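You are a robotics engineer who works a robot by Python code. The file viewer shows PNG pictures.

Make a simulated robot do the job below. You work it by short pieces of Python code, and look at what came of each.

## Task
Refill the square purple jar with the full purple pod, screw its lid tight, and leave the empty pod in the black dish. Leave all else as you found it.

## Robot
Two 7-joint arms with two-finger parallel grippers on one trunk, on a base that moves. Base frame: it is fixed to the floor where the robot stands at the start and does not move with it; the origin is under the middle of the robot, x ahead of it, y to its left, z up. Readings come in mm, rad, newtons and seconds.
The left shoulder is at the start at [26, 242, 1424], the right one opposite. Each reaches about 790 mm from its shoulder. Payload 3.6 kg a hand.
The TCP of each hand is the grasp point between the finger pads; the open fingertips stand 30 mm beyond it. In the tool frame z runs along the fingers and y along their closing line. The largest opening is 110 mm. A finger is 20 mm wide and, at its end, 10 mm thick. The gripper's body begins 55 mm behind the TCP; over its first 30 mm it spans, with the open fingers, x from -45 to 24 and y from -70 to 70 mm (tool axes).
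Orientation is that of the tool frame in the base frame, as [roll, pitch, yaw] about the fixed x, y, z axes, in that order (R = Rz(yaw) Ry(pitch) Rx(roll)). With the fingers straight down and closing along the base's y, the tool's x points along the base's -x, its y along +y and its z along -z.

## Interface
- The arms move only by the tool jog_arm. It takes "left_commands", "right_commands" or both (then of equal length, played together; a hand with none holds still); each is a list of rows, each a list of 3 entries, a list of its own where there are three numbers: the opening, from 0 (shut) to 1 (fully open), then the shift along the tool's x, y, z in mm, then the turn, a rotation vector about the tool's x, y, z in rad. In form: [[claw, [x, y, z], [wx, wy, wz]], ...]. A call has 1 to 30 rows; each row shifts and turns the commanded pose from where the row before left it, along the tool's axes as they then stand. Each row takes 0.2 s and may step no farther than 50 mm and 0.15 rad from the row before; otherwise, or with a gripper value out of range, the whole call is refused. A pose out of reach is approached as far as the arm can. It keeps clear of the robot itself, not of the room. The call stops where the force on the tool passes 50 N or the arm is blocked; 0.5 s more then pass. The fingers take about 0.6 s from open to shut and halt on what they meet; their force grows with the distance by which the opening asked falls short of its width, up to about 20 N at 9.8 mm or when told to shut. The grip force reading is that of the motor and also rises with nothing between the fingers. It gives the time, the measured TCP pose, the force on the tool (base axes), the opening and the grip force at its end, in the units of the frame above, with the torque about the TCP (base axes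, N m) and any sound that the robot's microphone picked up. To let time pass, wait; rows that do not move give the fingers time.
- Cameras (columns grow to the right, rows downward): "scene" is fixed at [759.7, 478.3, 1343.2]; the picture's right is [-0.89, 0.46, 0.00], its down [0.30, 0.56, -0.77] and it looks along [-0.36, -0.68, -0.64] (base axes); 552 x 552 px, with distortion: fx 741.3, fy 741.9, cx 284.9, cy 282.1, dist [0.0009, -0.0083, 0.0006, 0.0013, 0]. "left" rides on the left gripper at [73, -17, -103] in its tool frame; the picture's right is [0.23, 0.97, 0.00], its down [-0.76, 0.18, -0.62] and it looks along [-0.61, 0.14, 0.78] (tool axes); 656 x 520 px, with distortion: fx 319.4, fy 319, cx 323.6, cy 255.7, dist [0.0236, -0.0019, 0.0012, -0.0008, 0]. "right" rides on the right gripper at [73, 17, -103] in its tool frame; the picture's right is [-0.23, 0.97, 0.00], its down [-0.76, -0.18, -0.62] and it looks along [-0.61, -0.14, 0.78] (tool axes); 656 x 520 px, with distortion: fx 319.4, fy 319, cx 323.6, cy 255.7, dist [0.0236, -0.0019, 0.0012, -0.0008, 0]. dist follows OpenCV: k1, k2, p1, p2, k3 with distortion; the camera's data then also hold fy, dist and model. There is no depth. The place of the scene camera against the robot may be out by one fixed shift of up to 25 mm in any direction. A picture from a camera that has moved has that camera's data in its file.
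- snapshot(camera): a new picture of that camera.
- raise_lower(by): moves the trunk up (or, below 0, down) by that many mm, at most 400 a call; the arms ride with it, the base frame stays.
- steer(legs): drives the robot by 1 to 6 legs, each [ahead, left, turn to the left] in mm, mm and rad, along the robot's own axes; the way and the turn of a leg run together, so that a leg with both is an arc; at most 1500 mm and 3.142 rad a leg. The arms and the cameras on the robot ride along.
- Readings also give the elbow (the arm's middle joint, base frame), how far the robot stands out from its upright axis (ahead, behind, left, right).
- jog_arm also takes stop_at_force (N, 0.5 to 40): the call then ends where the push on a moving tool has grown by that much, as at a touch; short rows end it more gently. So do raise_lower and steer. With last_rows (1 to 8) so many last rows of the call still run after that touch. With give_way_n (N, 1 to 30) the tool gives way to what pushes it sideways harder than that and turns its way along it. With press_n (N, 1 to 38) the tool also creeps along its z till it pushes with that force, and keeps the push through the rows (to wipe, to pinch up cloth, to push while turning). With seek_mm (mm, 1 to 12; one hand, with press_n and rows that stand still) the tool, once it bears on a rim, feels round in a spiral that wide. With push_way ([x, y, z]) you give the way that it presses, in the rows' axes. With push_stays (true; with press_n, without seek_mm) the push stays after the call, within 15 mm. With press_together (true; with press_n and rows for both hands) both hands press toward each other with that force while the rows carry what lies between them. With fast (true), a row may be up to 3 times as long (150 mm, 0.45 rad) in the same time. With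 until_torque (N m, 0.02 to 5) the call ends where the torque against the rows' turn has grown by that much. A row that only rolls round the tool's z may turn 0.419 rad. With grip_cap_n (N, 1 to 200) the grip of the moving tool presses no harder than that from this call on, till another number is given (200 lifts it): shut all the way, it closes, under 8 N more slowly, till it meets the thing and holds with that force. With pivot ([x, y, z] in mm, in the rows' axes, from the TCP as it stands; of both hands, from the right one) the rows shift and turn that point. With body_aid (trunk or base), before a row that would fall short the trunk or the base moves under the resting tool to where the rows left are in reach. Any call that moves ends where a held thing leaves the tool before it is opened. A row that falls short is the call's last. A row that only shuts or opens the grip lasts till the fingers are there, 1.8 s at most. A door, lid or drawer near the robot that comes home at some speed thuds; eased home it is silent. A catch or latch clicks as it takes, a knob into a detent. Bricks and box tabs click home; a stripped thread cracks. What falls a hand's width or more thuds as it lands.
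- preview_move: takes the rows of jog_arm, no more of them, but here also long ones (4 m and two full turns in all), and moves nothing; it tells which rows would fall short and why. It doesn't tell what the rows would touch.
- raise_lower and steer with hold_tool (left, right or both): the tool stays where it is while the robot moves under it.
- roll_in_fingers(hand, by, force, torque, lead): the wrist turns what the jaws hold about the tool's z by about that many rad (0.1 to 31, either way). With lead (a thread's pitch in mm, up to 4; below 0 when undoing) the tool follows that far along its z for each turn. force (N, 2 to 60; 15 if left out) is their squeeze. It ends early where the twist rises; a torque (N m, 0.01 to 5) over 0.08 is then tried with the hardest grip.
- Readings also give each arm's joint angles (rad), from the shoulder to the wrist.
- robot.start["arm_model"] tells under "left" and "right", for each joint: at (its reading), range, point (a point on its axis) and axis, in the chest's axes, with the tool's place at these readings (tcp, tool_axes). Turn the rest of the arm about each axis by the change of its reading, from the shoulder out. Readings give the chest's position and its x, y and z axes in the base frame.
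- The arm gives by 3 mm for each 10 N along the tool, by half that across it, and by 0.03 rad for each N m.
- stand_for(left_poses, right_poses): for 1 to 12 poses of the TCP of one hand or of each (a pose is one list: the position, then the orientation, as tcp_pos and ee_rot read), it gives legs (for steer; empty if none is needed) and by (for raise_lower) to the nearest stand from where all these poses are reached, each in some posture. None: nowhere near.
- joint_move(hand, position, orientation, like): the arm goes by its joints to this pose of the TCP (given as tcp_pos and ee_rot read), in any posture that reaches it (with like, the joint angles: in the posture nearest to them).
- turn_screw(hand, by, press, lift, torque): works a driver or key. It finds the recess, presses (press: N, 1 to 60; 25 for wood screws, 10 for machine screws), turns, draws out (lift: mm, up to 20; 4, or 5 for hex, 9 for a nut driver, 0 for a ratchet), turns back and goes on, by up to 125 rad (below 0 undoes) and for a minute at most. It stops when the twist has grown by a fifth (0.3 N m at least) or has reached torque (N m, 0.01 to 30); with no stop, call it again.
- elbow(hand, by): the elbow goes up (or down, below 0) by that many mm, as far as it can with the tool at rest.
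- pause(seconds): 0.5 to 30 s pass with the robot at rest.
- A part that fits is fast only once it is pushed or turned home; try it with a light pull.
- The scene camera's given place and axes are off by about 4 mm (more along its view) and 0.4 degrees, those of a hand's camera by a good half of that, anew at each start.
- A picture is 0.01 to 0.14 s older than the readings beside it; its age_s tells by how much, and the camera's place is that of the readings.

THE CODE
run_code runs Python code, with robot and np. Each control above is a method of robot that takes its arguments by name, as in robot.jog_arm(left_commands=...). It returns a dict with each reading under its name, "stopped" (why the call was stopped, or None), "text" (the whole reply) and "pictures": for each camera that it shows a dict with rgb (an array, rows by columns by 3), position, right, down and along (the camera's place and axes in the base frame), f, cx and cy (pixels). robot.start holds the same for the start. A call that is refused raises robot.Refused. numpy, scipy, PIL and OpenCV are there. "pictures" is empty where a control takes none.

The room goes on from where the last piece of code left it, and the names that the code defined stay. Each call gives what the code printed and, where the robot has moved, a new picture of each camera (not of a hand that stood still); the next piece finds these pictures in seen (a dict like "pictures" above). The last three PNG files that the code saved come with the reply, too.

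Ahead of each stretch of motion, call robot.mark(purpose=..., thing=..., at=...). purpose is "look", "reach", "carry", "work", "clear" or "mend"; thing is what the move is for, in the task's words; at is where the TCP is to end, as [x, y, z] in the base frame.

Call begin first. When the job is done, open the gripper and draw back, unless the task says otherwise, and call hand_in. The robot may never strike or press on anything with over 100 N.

Request:
begin()

```text
The code runs in /workdir/runs/start0.
time: 0.0
left_tcp_pos: [383.1, 151.4, 995.9]
left_ee_rot: [-3.141, -0.001, -3.141]
left_wrist_force: [0.9, 0.2, 0.1]
left_moment: [0.01, -0.04, 0.0]
left_grip_width: 109.8
left_grip_force: 0.1
left_joint angles: [0.192, -0.058, -0.236, 1.71, 0.916, -2.428, 1.168]
left_elbow: [108.5, 216.1, 1124.9]
right_tcp_pos: [393.9, -118.3, 951.6]
right_ee_rot: [3.14, -0.002, 3.141]
right_wrist_force: [-0.3, 0.1, 0.1]
right_moment: [-0.02, 0.02, -0.02]
right_grip_width: 109.9
right_grip_force: 0.0
right_joint angles: [1.225, 0.394, -2.005, 1.499, -2.243, 1.175, -2.18]
right_elbow: [299.5, -337.0, 1306.6]
trunk travel left (down, up): [-537.0, 226.0]
robot x, y, heading: [-1.3, 0.4, 0.003]
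stands out: [453.0, 270.0, 298.0, 413.0]
chest position: [6.6, 0.8, 1423.1]
chest axes: [[0.9998, 0.0, -0.018], [0.0, 1.0, 0.0], [0.018, 0.0, 0.9998]]
at 0 s; pictures: scene, right, left
```

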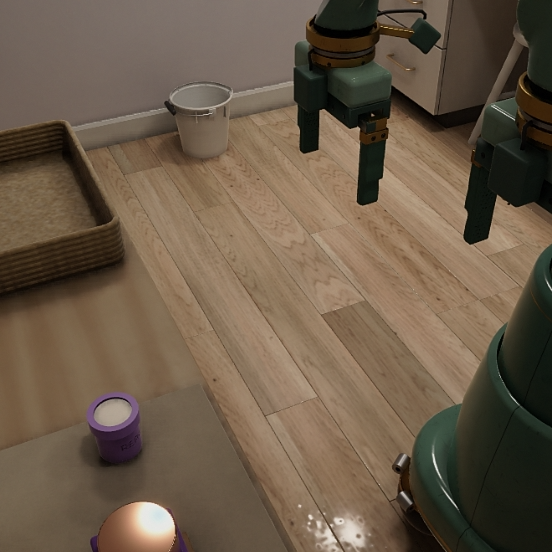

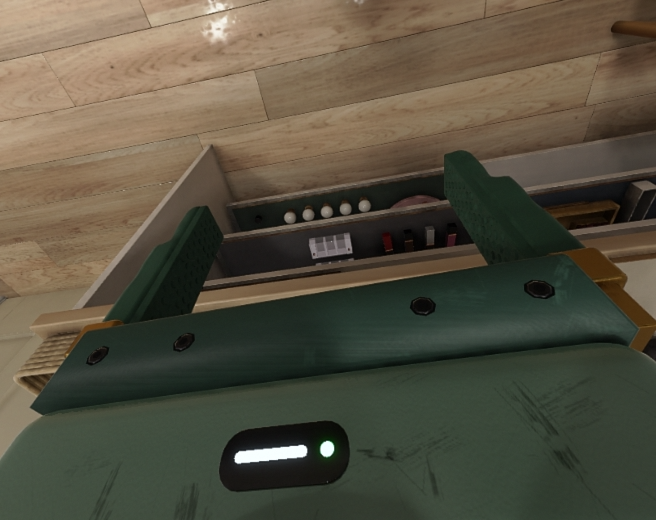

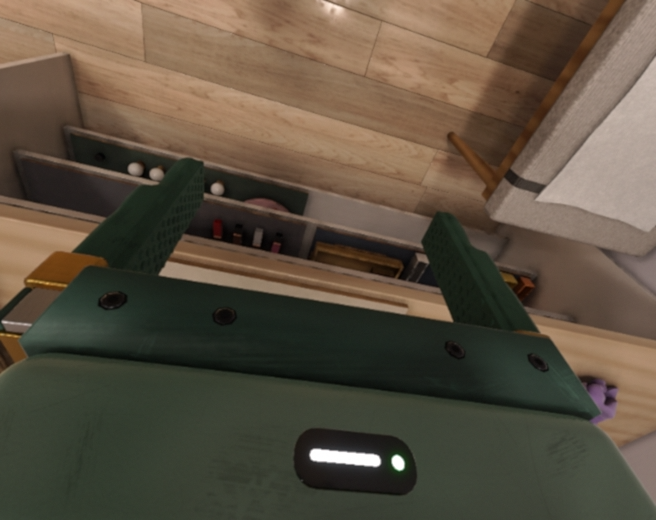

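```python
import cv2, json
from PIL import Image
s=robot.start
print(s.keys())
for k,p in s['pictures'].items():
    print(k,{a:(b if a!='rgb' else b.shape) for a,b in p.items()})
print(s['arm_model'])
print(s['text'])
im=s['pictures']['scene']['rgb']
Image.fromarray(im).resize((1104,1104),Image.LANCZOS).save('s.png')
Image.fromarray(im[370:552,40:240]).resize((1000,910),Image.LANCZOS).save('s2.png')
print([m for m in dir(robot) if not m.startswith('_')])
```

```text
dict_keys(['stopped', 'text', 'time', 'left_tcp_pos', 'left_ee_rot', 'left_wrist_force', 'left_moment', 'left_grip_width', 'left_grip_force', 'left_joint angles', 'left_elbow', 'right_tcp_pos', 'right_ee_rot', 'right_wrist_force', 'right_moment', 'right_grip_width', 'right_grip_force', 'right_joint angles', 'right_elbow', 'trunk travel left (down, up)', 'robot x, y, heading', 'stands out', 'chest position', 'chest axes', 'pictures', 'arm_model'])
scene {'position': array([ 759.7,  478.3, 1343.2]), 'right': array([-0.8854,  0.4649,  0.    ]), 'down': array([ 0.2961,  0.5638, -0.771 ]), 'along': array([-0.3584, -0.6826, -0.6368]), 'f': 741.3, 'cx': 284.9, 'cy': 282.1, 'fy': 741.9, 'dist': array([ 0.0009, -0.0083,  0.0006,  0.0013,  0.    ]), 'model': 'radial', 'age_s': 0.076, 'rgb': (552, 552, 3)}
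right {'position': array([ 321.3,  -98.6, 1054.7]), 'right': array([ 2.270e-01,  9.739e-01, -4.000e-04]), 'down': array([ 0.763 , -0.1775,  0.6215]), 'along': array([ 0.6052, -0.1413, -0.7834]), 'f': 319.4, 'cx': 323.6, 'cy': 255.7, 'fy': 319.0, 'dist': array([ 0.0236, -0.0019,  0.0012, -0.0008,  0.    ]), 'model': 'radial', 'age_s': 0.083, 'rgb': (520, 656, 3)}
left {'position': array([ 310.8,  132.4, 1097.6]), 'right': array([-0.2273,  0.9738, -0.0016]), 'down': array([0.7621, 0.179 , 0.6222]), 'along': array([ 0.6062,  0.1402, -0.7829]), 'f': 319.4, 'cx': 323.6, 'cy': 255.7, 'fy': 319.0, 'dist': array([ 0.0236, -0.0019,  0.0012, -0.0008,  0.    ]), 'model': 'radial', 'age_s': 0.086, 'rgb': (520, 656, 3)}
{'left': {'at': [0.19251, -0.0569, -0.23527, 1.70972, 0.9156, -2.4281, 1.16728], 'range': [[-1.15192, 2.96706], [-0.40143, 2.56563], [-2.56563, 2.56563], [0.03491, 2.51327], [-2.86234, 2.86234], [-2.86234, 2.86234], [-3.00197, 3.00197]], 'point': [[19.5, 173.7, 0.2], [19.5, 241.8, 0.2], [37.4, 236.4, -91.5], [106.9, 217.2, -299.7], [200.7, 194.1, -296.4], [380.2, 150.5, -231.2], [381.1, 150.5, -286.2]], 'axis': [[0.0, -1.0, 0.0], [0.9815, 0.0, 0.1917], [-0.1913, 0.0569, 0.9799], [-0.2394, -0.9709, 0.0096], [-0.9162, 0.2226, -0.3332], [-0.8052, -0.3401, 0.4858], [-0.0179, -0.0001, 0.9998]], 'slides': [False, False, False, False, False, False, False], 'tcp': [383.6, 150.6, -421.2], 'tool_axes': [[-0.9998, 0.0, -0.0179], [0.0, 1.0, 0.0001], [0.0179, 0.0001, -0.9998]]}, 'right': {'at': [1.22522, 0.39462, -2.00591, 1.49837, -2.24275, 1.17426, -2.17904], 'range': [[-1.15192, 2.96706], [-0.40143, 2.56563], [-2.56563, 2.56563], [0.03491, 2.51327], [-2.86234, 2.86234], [-2.86234, 2.86234], [-3.00197, 3.00197]], 'point': [[19.5, -173.6, 0.3], [19.5, -241.7, 0.3], [100.8, -277.6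, -29.0], [295.9, -337.2, -112.2], [343.6, -275.8, -169.6], [392.1, -117.7, -274.5], [393.1, -117.7, -329.5]], 'axis': [[0.0, -1.0, 0.0], [-0.3383, 0.0, -0.941], [0.8687, -0.3844, -0.3123], [0.4593, 0.3891, 0.7985], [0.2478, 0.8071, -0.5359], [-0.7017, 0.4948, -0.5126], [0.0174, -0.0003, -0.9999]], 'slides': [False, False, False, False, False, False, False], 'tcp': [395.4, -117.7, -464.5], 'tool_axes': [[-0.9999, 0.0001, -0.0174], [0.0001, 1.0, -0.0003], [0.0174, -0.0003, -0.9999]]}}
time: 0.0
left_tcp_pos: [383.1, 151.4, 995.9]
left_ee_rot: [-3.141, -0.001, -3.141]
left_wrist_force: [0.9, 0.2, 0.1]
left_moment: [0.01, -0.04, 0.0]
left_grip_width: 109.8
left_grip_force: 0.1
left_joint angles: [0.192, -0.058, -0.236, 1.71, 0.916, -2.428, 1.168]
left_elbow: [108.5, 216.1, 1124.9]
right_tcp_pos: [393.9, -118.3, 951.6]
right_ee_rot: [3.14, -0.002, 3.141]
right_wrist_force: [-0.3, 0.1, 0.1]
right_moment: [-0.02, 0.02, -0.02]
right_grip_width: 109.9
right_grip_force: 0.0
right_joint angles: [1.225, 0.394, -2.005, 1.499, -2.243, 1.175, -2.18]
right_elbow: [299.5, -337.0, 1306.6]
trunk travel left (down, up): [-537.0, 226.0]
robot x, y, heading: [-1.3, 0.4, 0.003]
stands out: [453.0, 270.0, 298.0, 413.0]
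chest position: [6.6, 0.8, 1423.1]
chest axes: [[0.9998, 0.0, -0.018], [0.0, 1.0, 0.0], [0.018, 0.0, 0.9998]]
['Refused', 'start']
at 0 s; pictures: s.png, s2.png
```

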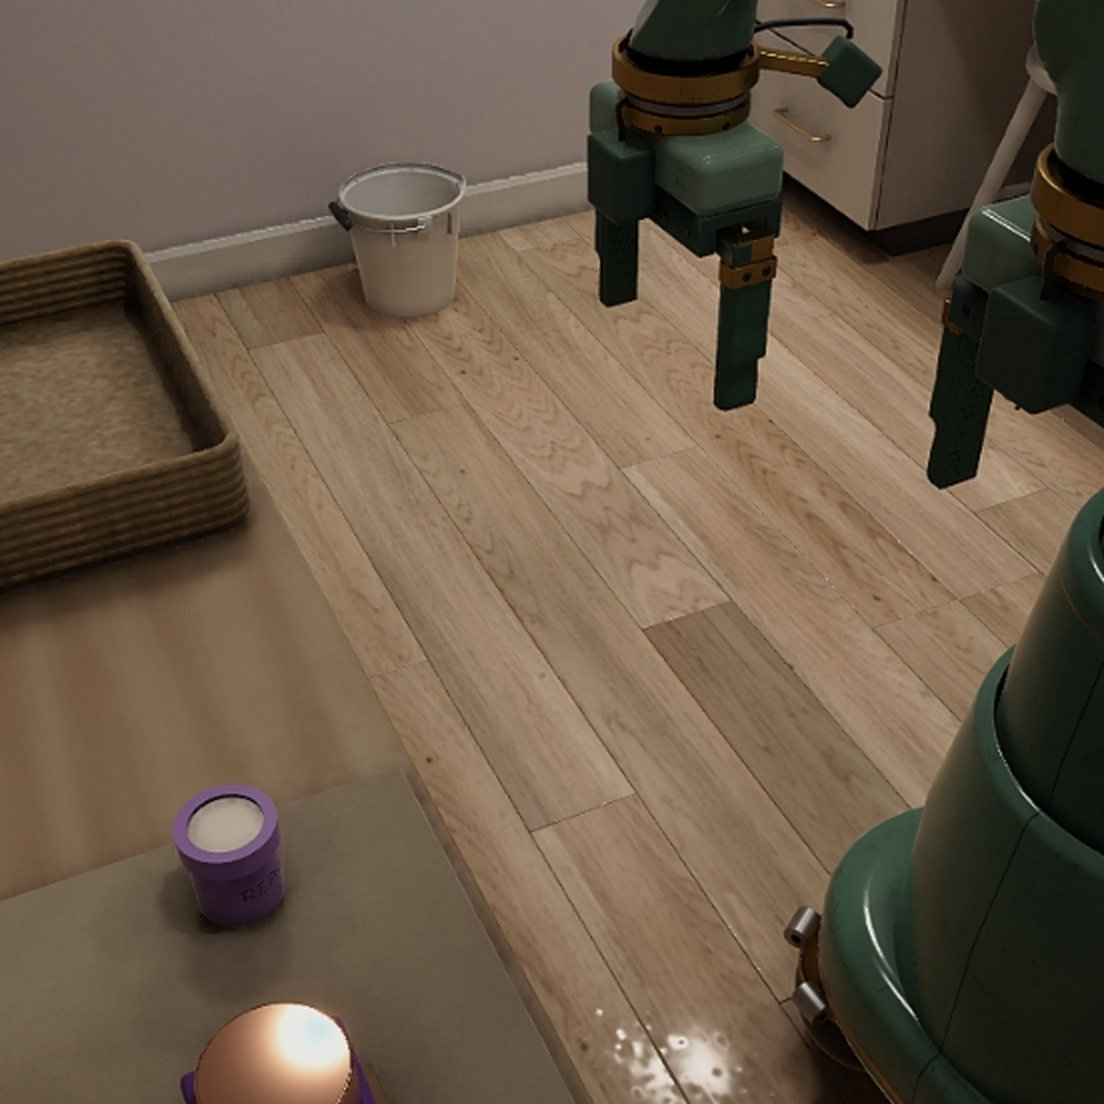

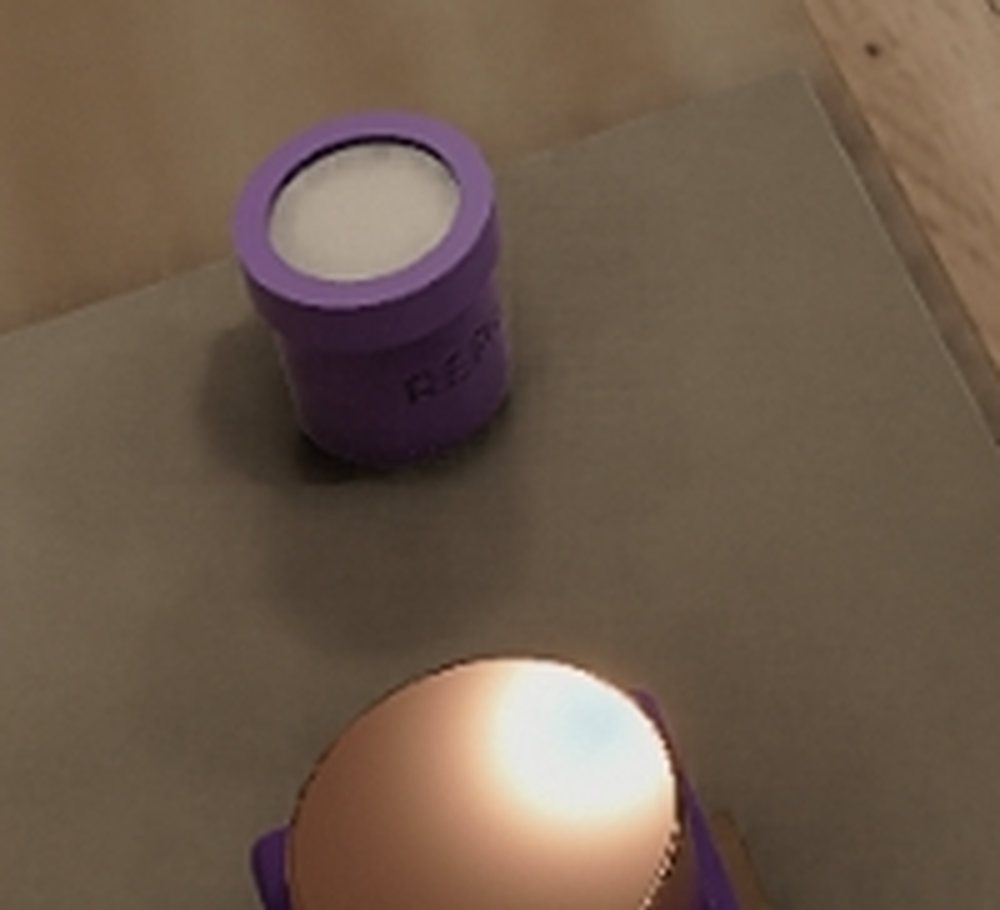

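```python
from scipy.spatial.transform import Rotation as Rot
def K(p): return np.array([[p['f'],0,p['cx']],[0,p.get('fy',p['f']),p['cy']],[0,0,1.]])
def Rc(p): return np.array([p['right'],p['down'],p['along']]).T
def ray(p,u,v):
    x=cv2.undistortPoints(np.array([[[u,v]]],float),K(p),np.array(p['dist'],float))[0,0]
    d=Rc(p)@np.array([x[0],x[1],1.]); return np.array(p['position'],float),d/np.linalg.norm(d)
def onz(p,u,v,z):
    o,d=ray(p,u,v); return o+d*(z-o[2])/d[2]
def proj(p,X):
    X=np.atleast_2d(np.array(X,float)); c=(X-p['position'])@Rc(p)
    return cv2.projectPoints(c,np.zeros(3),np.zeros(3),K(p),np.array(p['dist'],float))[0][:,0]
def tri(obs):
    A=np.zeros((3,3));b=np.zeros(3);rs=[]
    for p,u,v in obs:
        o,d=ray(p,u,v);M=np.eye(3)-np.outer(d,d);A+=M;b+=M@o;rs.append((o,M))
    X=np.linalg.solve(A,b);return X,[np.linalg.norm(M@(X-o)) for o,M in rs]
def crop(p,x0,y0,x1,y1,name,sc=None,pts=None):
    im=p['rgb'] if isinstance(p,dict) else p
    sc=sc or max(1,int(1000/max(x1-x0,y1-y0)))
    c=cv2.resize(im[y0:y1,x0:x1],None,fx=sc,fy=sc,interpolation=cv2.INTER_CUBIC).copy()
    if pts is not None:
        for u,v in pts: cv2.circle(c,(int((u-x0+.5)*sc),int((v-y0+.5)*sc)),2,(0,255,0),-1)
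    st=10 if sc>=6 else (20 if sc>=3 else 50)
    for u in range((x0//st+1)*st,x1,st):
        X=int((u-x0+.5)*sc);cv2.line(c,(X,0),(X,8),(255,255,0),1);cv2.putText(c,str(u),(X-12,20),0,.4,(255,255,0),1)
    for v in range((y0//st+1)*st,y1,st):
        Y=int((v-y0+.5)*sc);cv2.line(c,(0,Y),(8,Y),(255,255,0),1);cv2.putText(c,str(v),(10,Y+4),0,.4,(255,255,0),1)
    Image.fromarray(c).save(name)
P0=s['pictures']
np.set_printoptions(precision=2,suppress=True)
S=P0['scene']
tips=[]
for h in ['left','right']:
    R=Rot.from_euler('xyz',s[h+'_ee_rot']).as_matrix(); t=np.array(s[h+'_tcp_pos'])
    for y in (-65,-55,55,65):
        for x in (-10,10):
            tips.append(t+R@[x,y,30])
pt=proj(S,tips);print(pt)
crop(S,280,110,520,270,'a.png',pts=pt)
crop(P0['left'],0,0,656,520,'b.png',2)
crop(P0['right'],0,0,656,520,'c.png',2)
for z in (700,750,800,850,900):
    print(z,onz(S,125,235,z),onz(S,296,550,z),'pod',onz(S,120,450,z),'| L',onz(P0['left'],650,340,z),onz(P0['left'],5,207,z),' R',onz(P0['right'],34,322,z),onz(P0['right'],620,250,z))
```

```text
[[450.17 237.26]
 [468.68 230.93]
 [457.42 243.4 ]
 [476.05 236.93]
 [548.95 320.88]
 [568.9  312.58]
 [558.52 328.97]
 [578.59 320.47]
 [291.54 148.04]
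 [306.84 143.99]
 [295.68 151.91]
 [311.08 147.8 ]
 [346.19 199.07]
 [362.63 194.12]
 [351.28 203.82]
 [367.82 198.79]]
700 [ 556.1  -417.68  700.  ] [573.67 146.33 700.  ] pod [684.97 -43.77 700.  ] | L [676.84 871.53 700.  ] [ 634.86 -247.54  700.  ]  R [ 622.7  -661.24  700.  ] [677.36 236.53 700.  ]
750 [ 571.93 -348.03  750.  ] [588.13 172.13 750.  ] pod [690.78  -3.19 750.  ] | L [630.81 778.58 750.  ] [ 594.11 -199.76  750.  ]  R [ 580.21 -581.93  750.  ] [627.17 189.29 750.  ]
800 [ 587.76 -278.38  800.  ] [602.59 197.94 800.  ] pod [696.59  37.4  800.  ] | L [584.77 685.63 800.  ] [ 553.36 -151.98  800.  ]  R [ 537.72 -502.62  800.  ] [576.98 142.05 800.  ]
850 [ 603.58 -208.73  850.  ] [617.05 223.75 850.  ] pod [702.4   77.98 850.  ] | L [538.74 592.68 850.  ] [ 512.6 -104.2  850. ]  R [ 495.24 -423.3   850.  ] [526.79  94.81 850.  ]
900 [ 619.41 -139.08  900.  ] [631.51 249.55 900.  ] pod [708.21 118.56 900.  ] | L [492.71 499.73 900.  ] [471.85 -56.42 900.  ]  R [ 452.75 -343.99  900.  ] [476.59  47.56 900.  ]
at 0 s; pictures: a.png, b.png, c.png
```

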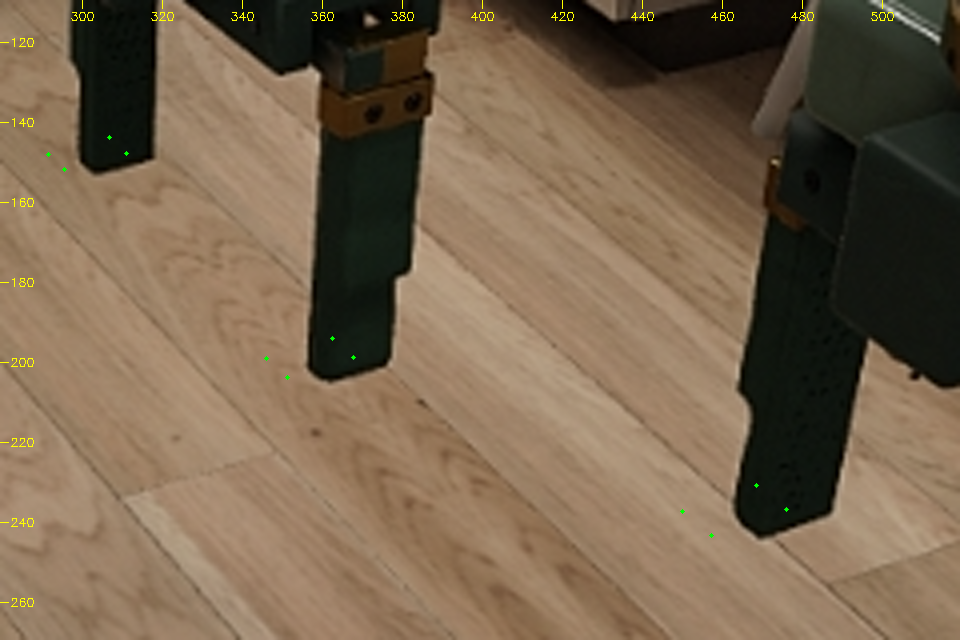

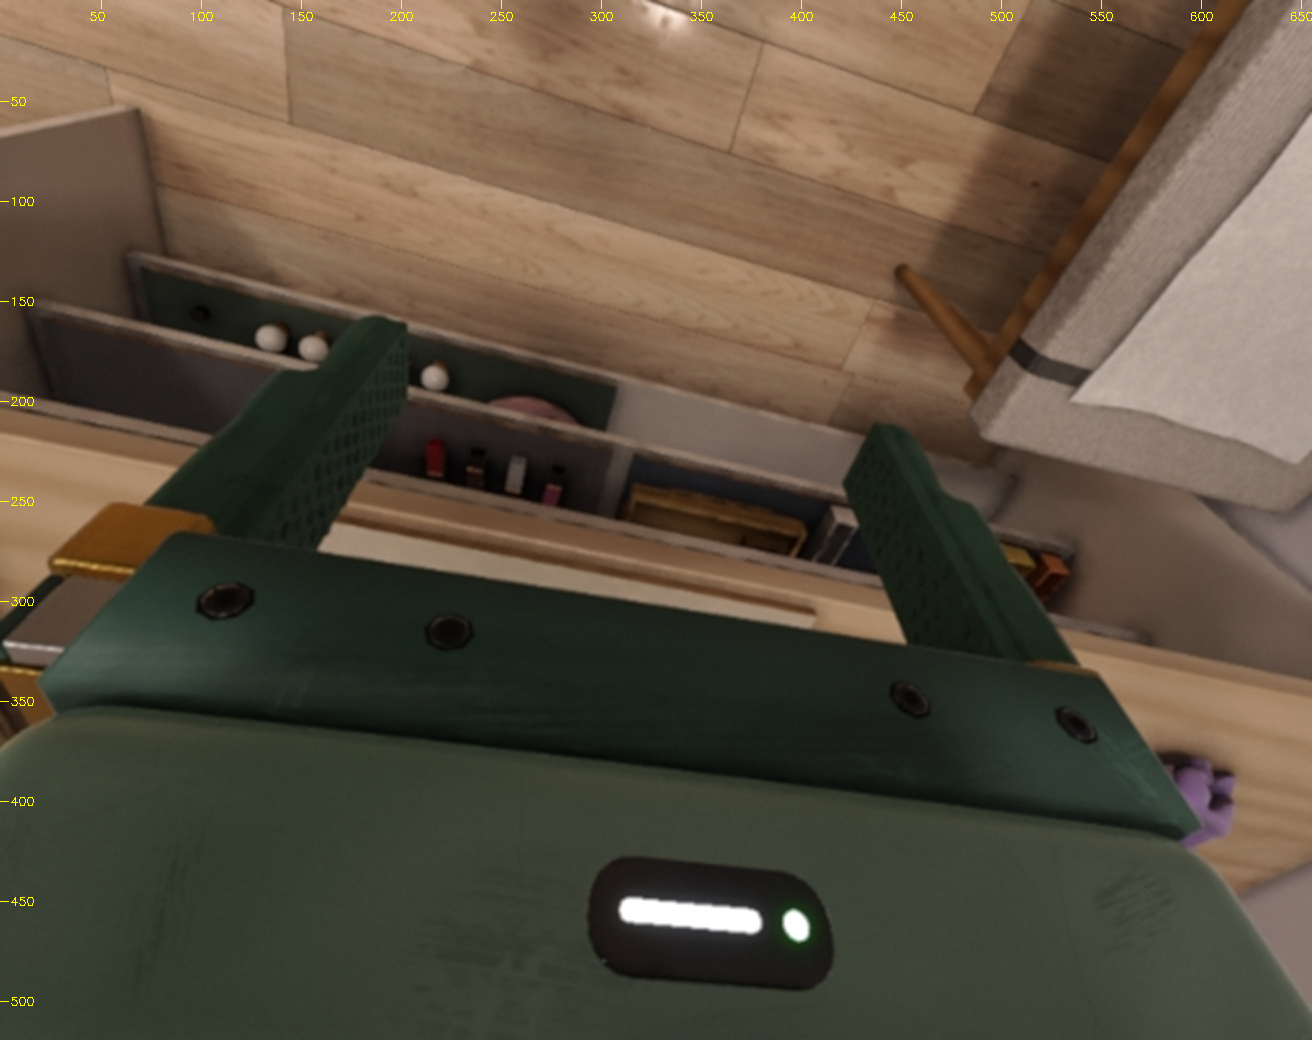

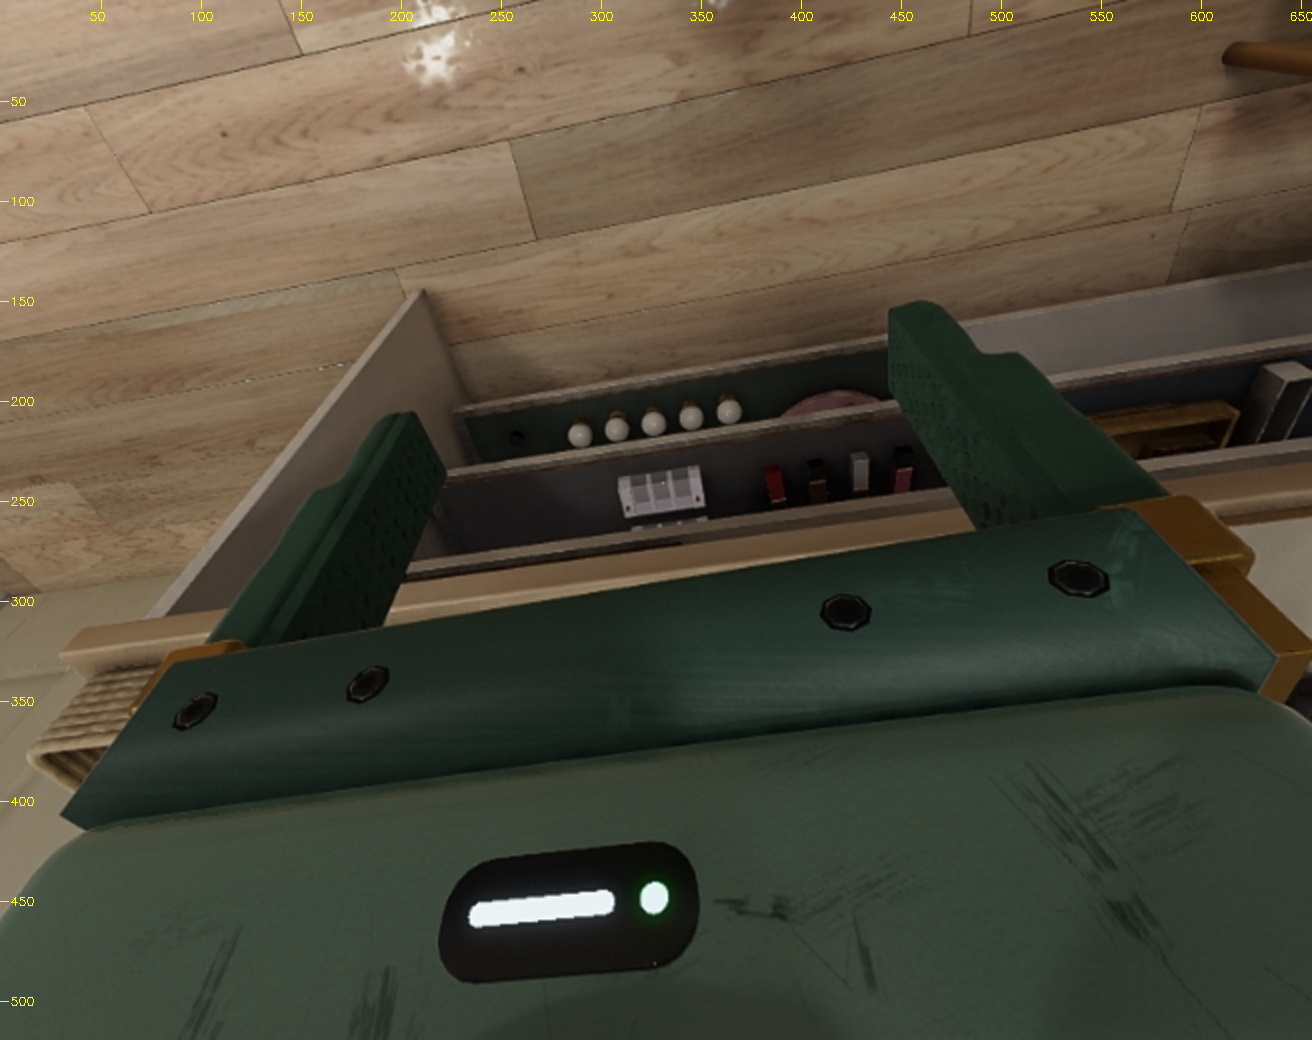

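```python
from scipy.optimize import least_squares
obs={0:(463.5,237.5),2:(469.5,244),3:(487.5,237.5),8:(299.3,149),10:(303,152.8),11:(318,149),12:(356.5,200.5),14:(361.5,204.8),15:(377,200.5)}
def shifted(p,d):
    q=dict(p);q['position']=np.array(p['position'])+d;return q
f=lambda d:np.r_[np.concatenate([proj(shifted(S,d),tips[i])[0]-o for i,o in obs.items()]),d/15]
r=least_squares(f,np.zeros(3));print(r.x,r.fun)
dS=r.x;S1=shifted(S,dS)
for z in (760,770,780): print(z,onz(S1,125,235,z),onz(S1,296,550,z),'mat corner',onz(S1,200,384,z),'L mat corner',onz(P0['left'],406,305,z))
for z in (810,820,830,840):
    print(z,'pod top',onz(S1,113,412,z),'jar corners',onz(S1,91,540,z),onz(S1,169,508,z),onz(S1,182,540,z),'lid',onz(S1,136.5,538,z+20))
print('bench leg',onz(P0['left'],450,135,0),[onz(P0['left'],486,208,z) for z in (400,500,600)])
def eul(R): return Rot.from_matrix(R).as_euler('xyz')
def Rdown(yaw): return Rot.from_euler('z',yaw).as_matrix()@np.diag([-1.,1,-1])
def Rside(head,tilt):
    z=np.array([np.cos(head)*np.cos(tilt),np.sin(head)*np.cos(tilt),-np.sin(tilt)])
    x=np.array([np.cos(head)*np.sin(tilt),np.sin(head)*np.sin(tilt),np.cos(tilt)])
    return np.array([x,np.cross(z,x),z]).T
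pose=lambda p,R:[float(a) for a in np.r_[p,eul(R)]]
for name,lp in (('from left',pose([735,165,795],Rside(-np.pi/2,.25))),('from front',pose([720,150,795],Rside(0,.25)))):
    print(name,robot.stand_for(left_poses=[lp],right_poses=[pose([735,150,850],Rdown(0)),pose([735,150,950],Rdown(0)),pose([705,10,830],Rdown(0))])['text'])
```

```text
[ 6.35 -7.83 -1.57] [-1.44  1.02 -0.01  0.71  0.6   0.69  0.4  -0.45  0.94 -0.35  1.34 -0.69
 -0.96 -0.59 -0.76 -0.1   0.28 -0.87  0.42 -0.52 -0.1 ]
760 [ 581.94 -339.74  760.  ] [597.83 170.28 760.  ] mat corner [596.67 -45.17 760.  ] L mat corner [637.45 337.96 760.  ]
770 [ 585.11 -325.81  770.  ] [600.72 175.44 770.  ] mat corner [599.59 -36.3  770.  ] L mat corner [627.77 331.87 770.  ]
780 [ 588.27 -311.88  780.  ] [603.61 180.6  780.  ] mat corner [602.5  -27.44 780.  ] L mat corner [618.1  325.78 780.  ]
810 pod top [696.44  -6.03 810.  ] jar corners [752.21 113.03 810.  ] [686.94 114.4  810.  ] [688.23 146.54 810.  ] lid [721.38 140.99 830.  ]
820 pod top [697.75   2.94 820.  ] jar corners [752.47 119.76 820.  ] [688.43 121.1  820.  ] [689.69 152.63 820.  ] lid [722.25 147.43 840.  ]
830 pod top [699.06  11.9  830.  ] jar corners [752.73 126.48 830.  ] [689.92 127.8  830.  ] [691.16 158.73 830.  ] lid [723.12 153.87 850.  ]
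840 pod top [700.37  20.86 840.  ] jar corners [752.99 133.2  840.  ] [691.4  134.49 840.  ] [692.62 164.82 840.  ] lid [724.   160.31 860.  ]
bench leg [558.33 624.45   0.  ] [array([611.31, 614.95, 400.  ]), array([568.24, 545.78, 500.  ]), array([525.16, 476.6 , 600.  ])]
from left legs: [[225.0, 150.0, 0.0]]
by: -400.0
from front legs: [[300.0, 150.0, 0.0]]
by: -200.0
at 0 s; pictures: scene
```

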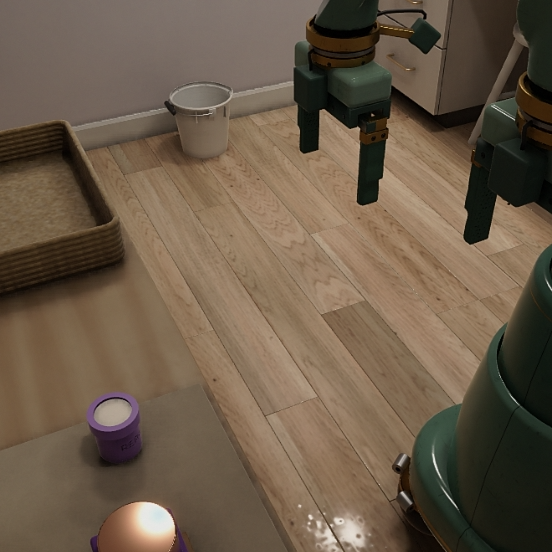

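```python
crop(P0['right'],576,230,656,390,'a.png',6)
for z in (780,790,800): print(z,onz(P0['right'],650,345,z),onz(P0['right'],650,258,z),onz(P0['left'],300,289,z))
for z in (450,550,650): print('bench',z,onz(P0['left'],486,208,z),onz(P0['left'],625,0,z))
AM=s['arm_model']
def fk(h,q,full=False):
    m=AM[h];R=np.eye(3);t=np.zeros(3);pts=[];axs=[]
    for i in range(7):
        a=np.array(m['axis'][i]);a=a/np.linalg.norm(a);p=np.array(m['point'][i])
        pts.append(R@p+t);axs.append(R@a)
        Ri=cv2.Rodrigues(a*(q[i]-m['at'][i]))[0]
        t=R@(p-Ri@p)+t;R=R@Ri
    P=R@np.array(m['tcp'])+t;T=R@np.array(m['tool_axes']).T
    return (P,T,np.array(pts),np.array(axs)) if full else (P,T)
def ik(h,P,T,q0,it=80):
    rg=np.array(AM[h]['range']);q=np.array(q0,float)
    for k in range(it):
        p,R,pts,ax=fk(h,q,True)
        e=np.r_[(P-p)/300,Rot.from_matrix(T@R.T).as_rotvec()]
        if np.linalg.norm(e)<1e-3: return q
        J=np.r_[np.cross(ax,p-pts).T/300,ax.T]
        dq=J.T@np.linalg.solve(J@J.T+2e-3*np.eye(6),e);n=np.abs(dq).max()
        if n>.4:dq*=.4/n
        q=np.clip(q+dq,rg[:,0]+.02,rg[:,1]-.02)
    return None
def margin(h,q):
    rg=np.array(AM[h]['range']);return np.minimum(q-rg[:,0],rg[:,1]-q).min()
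rng=np.random.default_rng(0)
def iks(h,P,T,C,RC=np.eye(3),n=25):
    rg=np.array(AM[h]['range']);out=[]
    for i in range(n):
        q=ik(h,RC.T@(np.array(P,float)-C),RC.T@T,rng.uniform(rg[:,0],rg[:,1]),50)
        if q is not None: out.append((margin(h,q),q,fk(h,q,True)[2]@RC.T+C))
    return sorted(out,key=lambda a:-a[0])
import time;t0=time.time()
for C in ([256,150,1223],[256,150,1123],[306,150,1200]):
    C=np.array(C,float);print('chest',C)
    for nm,h,P,T in (('Lfront','left',[710,160,815],Rside(0,.25)),('Lleft','left',[722,175,815],Rside(-np.pi/2,.25)),('Rfront','right',[710,160,815],Rside(0,.25)),('Rright','right',[722,145,815],Rside(np.pi/2,.25)),('Rtop','right',[722,160,880],Rdown(0)),('Ltop','left',[722,160,880],Rdown(0))):
        o=iks(h,P,T,C)
        print(nm,len(o),*( (round(o[0][0],2),o[0][1],o[0][2][3],o[0][2][5]) if o else ()))
print(time.time()-t0)
```

```text
780 [786.43 252.26 780.  ] [616.11 195.05 780.  ] [621.57 170.88 780.  ]
790 [769.5  239.49 790.  ] [605.38 184.36 790.  ] [611.79 169.67 790.  ]
800 [752.57 226.72 800.  ] [594.64 173.67 800.  ] [602.   168.46 800.  ]
bench 450 [589.78 580.36 450.  ] [209.41 588.93 450.  ]
bench 550 [546.7  511.19 550.  ] [225.06 518.44 550.  ]
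bench 650 [503.62 442.02 650.  ] [240.72 447.94 650.  ]
chest [ 256.  150. 1223.]
Lfront 3 0.58 [ 0.65  0.18 -1.63  1.4  -0.23 -1.59 -0.83] [462.63 419.87 973.43] [525.9  160.09 862.32]
Lleft 14 0.54 [ 0.56  0.14 -0.52  0.8   2.22 -1.47  1.76] [461.72 420.39 972.82] [722.11 359.12 862.04]
Rfront 8 0.52 [ 0.56  0.12 -1.51  1.34 -0.35 -1.52 -0.93] [ 443.82 -100.16  959.17] [525.73 159.95 862.12]
Rright 15 0.66 [ 0.75  0.26 -1.19  0.79 -1.    1.16 -2.28] [ 494.04 -145.51 1005.32] [721.92 -39.12 862.03]
Rtop 9 0.46 [ 1.31  0.06 -1.68  1.15  1.86 -1.61  1.61] [ 576.91  -80.99 1138.4 ] [ 722.    159.96 1070.05]
Ltop 8 0.52 [ 1.34  0.12 -1.73  1.22 -2.2   1.57 -2.47] [ 579.06  400.16 1145.93] [ 721.74  159.92 1070.07]
chest [ 256.  150. 1123.]
Lfront 9 0.66 [ 0.82  0.26 -1.63  1.75  0.07 -1.85 -0.89] [499.77 444.25 910.74] [525.91 160.02 862.14]
Lleft 8 0.93 [ 0.92  0.53 -1.36  1.27 -0.82  0.93 -1.97] [504.67 525.48 956.48] [722.05 359.08 862.2 ]
Rfront 6 0.56 [ 1.02  0.16 -1.86  1.7   2.15  1.99  1.2 ] [ 537.36 -114.56  952.78] [525.86 160.01 861.93]
Rright 7 0.87 [ 0.85  0.47 -1.22  1.26 -1.    0.95 -1.88] [ 499.79 -208.42  938.25] [721.84 -39.12 862.04]
Rtop 5 0.5 [ 1.51  0.1  -1.66  1.29 -2.15  1.76 -2.5 ] [ 588.05  -94.85 1101.45] [ 721.9   159.85 1070.01]
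Ltop 12 0.53 [ 1.24  0.13 -1.25  1.35  1.95 -2.18  1.89] [ 574.21  405.55 1029.56] [ 721.98  159.86 1070.03]
chest [ 306.  150. 1200.]
Lfront 7 0.62 [ 0.74  0.21 -1.82  1.62  0.   -1.92 -0.65] [529.07 430.58 965.16] [525.9  160.02 862.14]
Lleft 11 0.87 [ 0.72  0.52 -1.31  1.24 -0.84  0.9  -2.13] [519.53 521.25 990.95] [721.92 359.07 862.25]
Rfront 6 0.57 [ 0.63  0.17 -1.69  1.57  1.86  1.83  1.2 ] [ 507.04 -116.29  946.11] [525.86 160.01 861.94]
Rright 12 0.88 [ 0.75  0.48 -1.36  1.23 -0.79  0.85 -2.12] [ 527.27 -209.87  991.74] [721.74 -39.12 862.11]
Rtop 10 0.54 [ 1.36  0.14 -1.72  1.45  1.88 -1.64  1.84] [ 630.82 -107.67 1131.74] [ 722.06  160.   1070.03]
Ltop 6 0.57 [ 1.5   0.17 -1.91  1.51 -2.04  1.45 -2.2 ] [ 636.27  417.91 1169.74] [ 721.8   159.9  1070.04]
6.693337917327881
at 0 s; pictures: a.png
```

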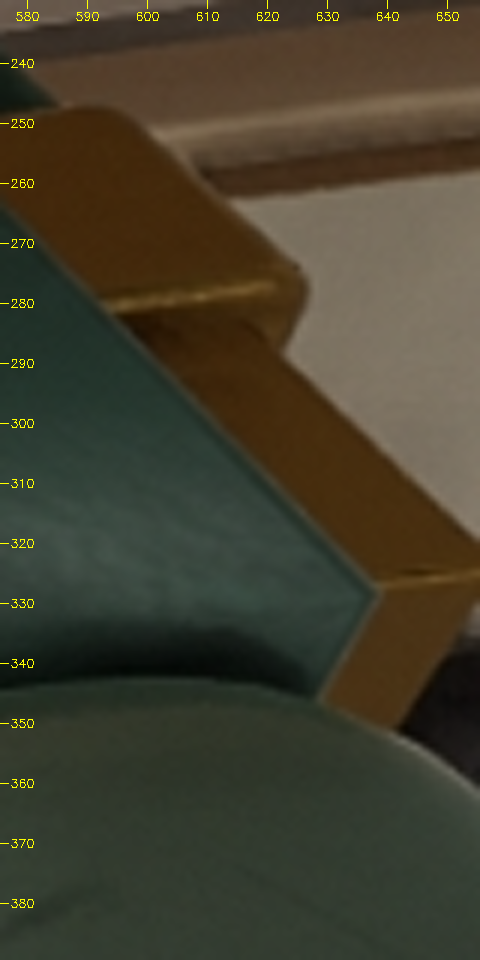

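```python
qR=np.array(s['right_joint angles']);qL=np.array(s['left_joint angles'])
for C in ([256,80,1180],[276,100,1160]):
    C=np.array(C,float);print('chest',C)
    for nm,h,P,T in (('Rfront','right',[700,160,820],Rside(0,.3)),('Rpre','right',[620,160,845],Rside(0,.3)),('Ljar','left',[722,160,875],Rdown(0)),('Lpod','left',[700,15,860],Rdown(0)),('Ldish','left',[810,270,860],Rdown(0)),('Lhigh','left',[722,160,980],Rdown(0))):
        o=iks(h,P,T,C,n=40)
        for sg in (-1,1):
            oo=[a for a in o if a[1][5]*sg>0]
            if oo: print(nm,round(oo[0][0],2),oo[0][1],oo[0][2][3])
C0=np.array(s['chest position']);RC0=np.array(s['chest axes']).T
o=iks('right',[380,-80,1080],Rside(0,.3),C0,RC0,60)
for a in o: print(round(a[0],2),a[1],a[2][3])
```

```text
chest [ 256.   80. 1180.]
Rfront 0.35 [ 0.75 -0.05 -1.67  1.35  0.03 -1.77 -0.85] [ 484.66 -117.48  951.24]
Rfront 0.36 [ 0.64 -0.05 -1.53  1.35  1.99  1.69  1.13] [ 462.56 -118.33  932.71]
Rpre 0.39 [ 0.48 -0.01 -1.52  1.62 -0.16 -1.93 -1.02] [ 421.31 -128.85  904.92]
Rpre 0.2 [-0.07 -0.21 -0.96  1.62  1.53  1.21  0.83] [270.06 -74.42 879.43]
Ljar 0.73 [ 1.13  0.33 -1.29  1.45  1.81 -2.01  1.71] [ 554.33  395.88 1057.92]
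Ljar 0.48 [ 1.66  0.27 -2.08  1.45 -1.77  1.29 -2.38] [ 583.16  380.   1192.14]
Lpod 0.32 [ 1.38 -0.08 -1.74  1.12  1.94 -1.61  1.7 ] [ 577.68  268.77 1116.45]
Lpod 0.32 [ 1.41 -0.08 -1.79  1.12 -2.1   1.57 -2.38] [ 578.88  267.4  1123.74]
Ldish 0.79 [ 1.31  0.39 -1.52  1.02  1.9  -1.68  1.14] [ 565.03  414.46 1104.2 ]
Ldish 0.31 [ 0.84 -0.09 -0.03  1.02  2.22  2.37  2.33] [526.63 293.09 995.02]
Lhigh 0.63 [ 1.33  0.35 -1.25  1.52  2.12 -2.24  1.91] [ 571.64  401.35 1115.71]
Lhigh 0.26 [ 1.4   0.36 -1.36  1.52 -2.47  2.12 -2.74] [ 573.77  406.04 1134.11]
chest [ 276.  100. 1160.]
Rfront 0.44 [ 0.64  0.04 -1.54  1.55 -0.06 -1.81 -0.99] [ 483.16 -125.25  909.93]
Rfront 0.4 [ 0.93  0.   -1.87  1.55  2.14  2.02  1.19] [ 540.39 -113.99  966.82]
Rpre 0.45 [ 0.37  0.04 -1.45  1.78 -0.26 -1.93 -1.15] [ 412.8  -126.61  870.15]
Rpre 0.45 [ 0.63  0.05 -1.69  1.78  1.7   2.22  0.77] [ 476.78 -126.84  905.18]
Ljar 0.73 [ 1.27  0.33 -1.45  1.53  1.9  -1.91  1.8 ] [ 587.05  415.98 1072.55]
Ljar 0.5 [ 1.35  0.34 -1.58  1.53 -2.33  1.8  -2.5 ] [ 592.5   417.24 1094.74]
Lpod 0.3 [ 1.31 -0.1  -1.58  1.18  1.89 -1.79  1.85] [ 592.98  282.27 1081.77]
Lpod 0.3 [ 1.31 -0.1  -1.57  1.18 -2.39  1.8  -2.42] [ 592.43  282.26 1079.75]
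Ldish 0.35 [ 0.84  0.1  -0.42  1.18  1.39 -2.51  1.36] [545.93 360.11 972.75]
Ldish 0.23 [ 0.79 -0.18  0.02  1.18  1.93  2.59  2.13] [533.99 287.72 964.29]
Lhigh 0.65 [ 1.58  0.35 -1.55  1.58  2.21 -1.95  1.87] [ 598.5   421.61 1162.71]
Lhigh 0.53 [ 1.7   0.34 -1.71  1.58 -2.    1.78 -2.47] [ 597.    419.96 1194.48]
0.5 [-0.18  0.17 -0.73  2.01  1.86  1.02  0.78] [ -14.23 -275.13 1114.24]
0.5 [ 0.5   0.5  -1.51  2.01  1.82  1.8   1.01] [ 161.91 -365.17 1169.51]
0.5 [ 0.13  0.41 -1.09  2.01 -0.5  -1.43 -1.42] [  71.95 -340.2  1129.45]
0.5 [ 0.39  0.49 -1.38  2.01 -0.29 -1.69 -1.13] [ 135.75 -361.83 1155.62]
0.5 [ 0.38  0.49 -1.37  2.01 -0.3  -1.69 -1.14] [ 133.88 -361.47 1154.7 ]
0.5 [ 0.23  0.45 -1.21  2.01 -0.42 -1.54 -1.3 ] [  99.15 -351.8  1139.27]
0.5 [ 0.07  0.38 -1.02  2.01  1.82  1.37  0.89] [  57.05 -332.44 1125.01]
0.5 [ 0.76  0.48 -1.79  2.01  0.05 -2.01 -0.71] [ 216.37 -360.54 1204.75]
0.5 [ 0.81  0.47 -1.85  2.01  0.1  -2.06 -0.65] [ 226.6  -357.69 1212.51]
0.5 [ 0.36  0.48 -1.35  2.01 -0.32 -1.67 -1.16] [ 129.41 -360.6  1152.56]
0.5 [ 0.04  0.36 -0.99  2.01 -0.57 -1.33 -1.52] [  48.47 -327.42 1122.76]
0.49 [-0.25  0.09 -0.64  2.01  1.89  0.91  0.73] [ -33.77 -251.62 1115.71]
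0.39 [ 1.1   0.34 -2.18  2.01  0.47 -2.29 -0.22] [ 284.51 -323.65 1266.38]
0.37 [ 1.11  0.33 -2.19  2.01  0.5  -2.3  -0.19] [ 287.39 -320.79 1269.71]
0.33 [ 1.15  0.31 -2.24  2.01  0.56 -2.33 -0.13] [ 294.53 -312.95 1278.41]
0.22 [ 1.25  0.23 -2.35  2.01  2.04  2.39  1.38] [ 309.78 -291.07 1299.86]
0.1 [ 1.34  0.13 -2.46  2.01  0.86 -2.43  0.22] [ 322.54 -261.97 1323.81]
0.02 [ 1.4   0.04 -2.54  2.01  2.24  2.43  1.62] [ 328.57 -237.15 1341.4 ]
0.02 [ 1.4   0.04 -2.55  2.01  0.97 -2.43  0.35] [ 328.64 -236.59 1341.72]
0.02 [ 1.4   0.04 -2.55  2.01  0.97 -2.43  0.35] [ 328.65 -236.56 1341.73]
0.02 [ 1.4   0.04 -2.55  2.01  0.97 -2.43  0.35] [ 328.64 -236.59 1341.72]
0.02 [ 1.4   0.04 -2.55  2.01  0.97 -2.43  0.35] [ 328.65 -236.57 1341.73]
at 0 s; pictures: none, as the robot has not moved
```

```python
qt=np.array([0.6,0.5,-1.6,2.0,-0.12,-1.86,-0.9])
for a in np.linspace(0,1,6):
    p,R=fk('right',qR+(qt-qR)*a);print(RC0@p+C0,R[:,2])
ST=dict(s)
def upd(r,show=True):
    global ST
    ST={**ST,**r}
    if show:
        print('t',r.get('time'),'stopped:',r.get('stopped'))
        for h in ('left','right'):
            if h+'_tcp_pos' in r: print(' ',h,r[h+'_tcp_pos'],r[h+'_ee_rot'],'F',r[h+'_wrist_force'],'M',r[h+'_moment'],'w',r[h+'_grip_width'],'gf',r[h+'_grip_force'],'q',r[h+'_joint angles'])
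        for k in r:
            if k not in s and k!='pictures': print(' ',k,r[k])
    return r
robot.mark(purpose='reach',thing='square purple jar',at=[390,-70,1060])
r=upd(robot.joint_move(hand='right',position=[390,-70,1060],orientation=[float(a) for a in eul(Rside(0,.3))],like=[float(a) for a in qt]))
print(r['text'])
```

```text
[ 393.36 -116.28  951.79] [ 0.02  0.   -1.  ]
[332.03  11.96 975.74] [-0.08  0.6  -0.8 ]
[ 328.52   84.62 1050.99] [ 0.11  0.93 -0.36]
[ 370.72   76.41 1106.24] [ 0.53  0.84 -0.06]
[ 402.57    7.35 1107.54] [ 0.88  0.46 -0.08]
[ 386.12  -80.01 1081.89] [ 0.96 -0.   -0.27]
t 3.7 stopped: None
  left [383.4, 151.4, 995.5] [-3.141, -0.001, -3.141] F [-0.4, -0.1, -0.3] M [0.02, 0.01, -0.03] w 109.8 gf 0.0 q [0.194, -0.056, -0.236, 1.707, 0.916, -2.426, 1.168]
  right [390.0, -70.0, 1060.0] [3.129, -1.27, 0.012] F [-0.4, -0.3, -0.9] M [-0.01, -0.01, -0.01] w 109.9 gf 0.1 q [0.562, 0.452, -1.583, 1.902, -0.169, -1.799, -0.925]
time: 3.7
left_tcp_pos: [383.4, 151.4, 995.5]
left_ee_rot: [-3.141, -0.001, -3.141]
left_wrist_force: [-0.4, -0.1, -0.3]
left_moment: [0.02, 0.01, -0.03]
left_grip_width: 109.8
left_grip_force: 0.0
left_joint angles: [0.194, -0.056, -0.236, 1.707, 0.916, -2.426, 1.168]
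left_elbow: [108.6, 214.1, 1121.8]
right_tcp_pos: [390.0, -70.0, 1060.0]
right_ee_rot: [3.129, -1.27, 0.012]
right_wrist_force: [-0.4, -0.3, -0.9]
right_moment: [-0.01, -0.01, -0.01]
right_grip_width: 109.9
right_grip_force: 0.1
right_joint angles: [0.562, 0.452, -1.583, 1.902, -0.169, -1.799, -0.925]
right_elbow: [179.6, -354.9, 1174.8]
trunk travel left (down, up): [-537.0, 226.0]
robot x, y, heading: [-1.3, 0.4, 0.003]
stands out: [440.0, 270.0, 298.0, 407.0]
chest position: [6.5, 0.9, 1422.9]
chest axes: [[0.9998, 0.0, -0.0179], [0.0, 1.0, -0.0001], [0.0179, 0.0001, 0.9998]]
at 4 s; pictures: scene, right
```

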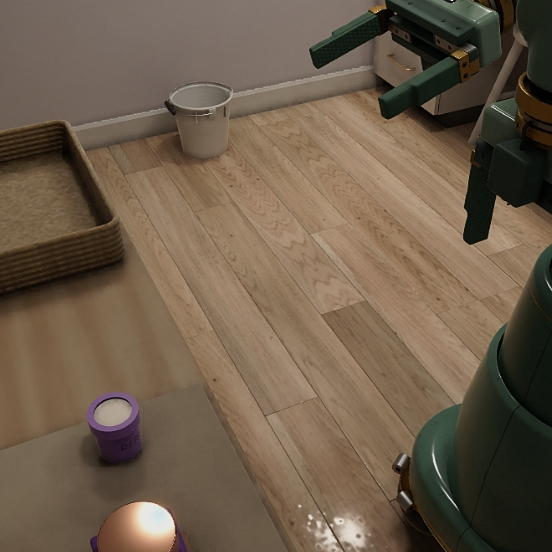

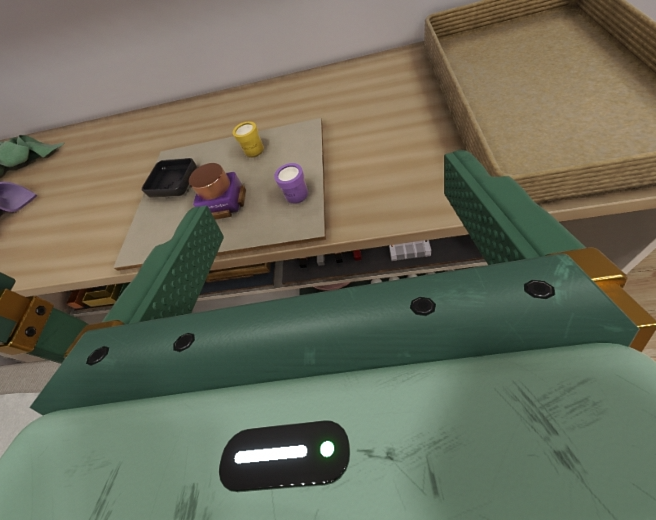

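```python
P1=dict(seen);R1=P1['right']
crop(R1,130,110,340,260,'a.png',6)
crop(R1,175,150,265,230,'b.png',12)
crop(P1['scene'],70,380,220,552,'c.png',6)
```

```text
at 4 s; pictures: a.png, b.png, c.png
```

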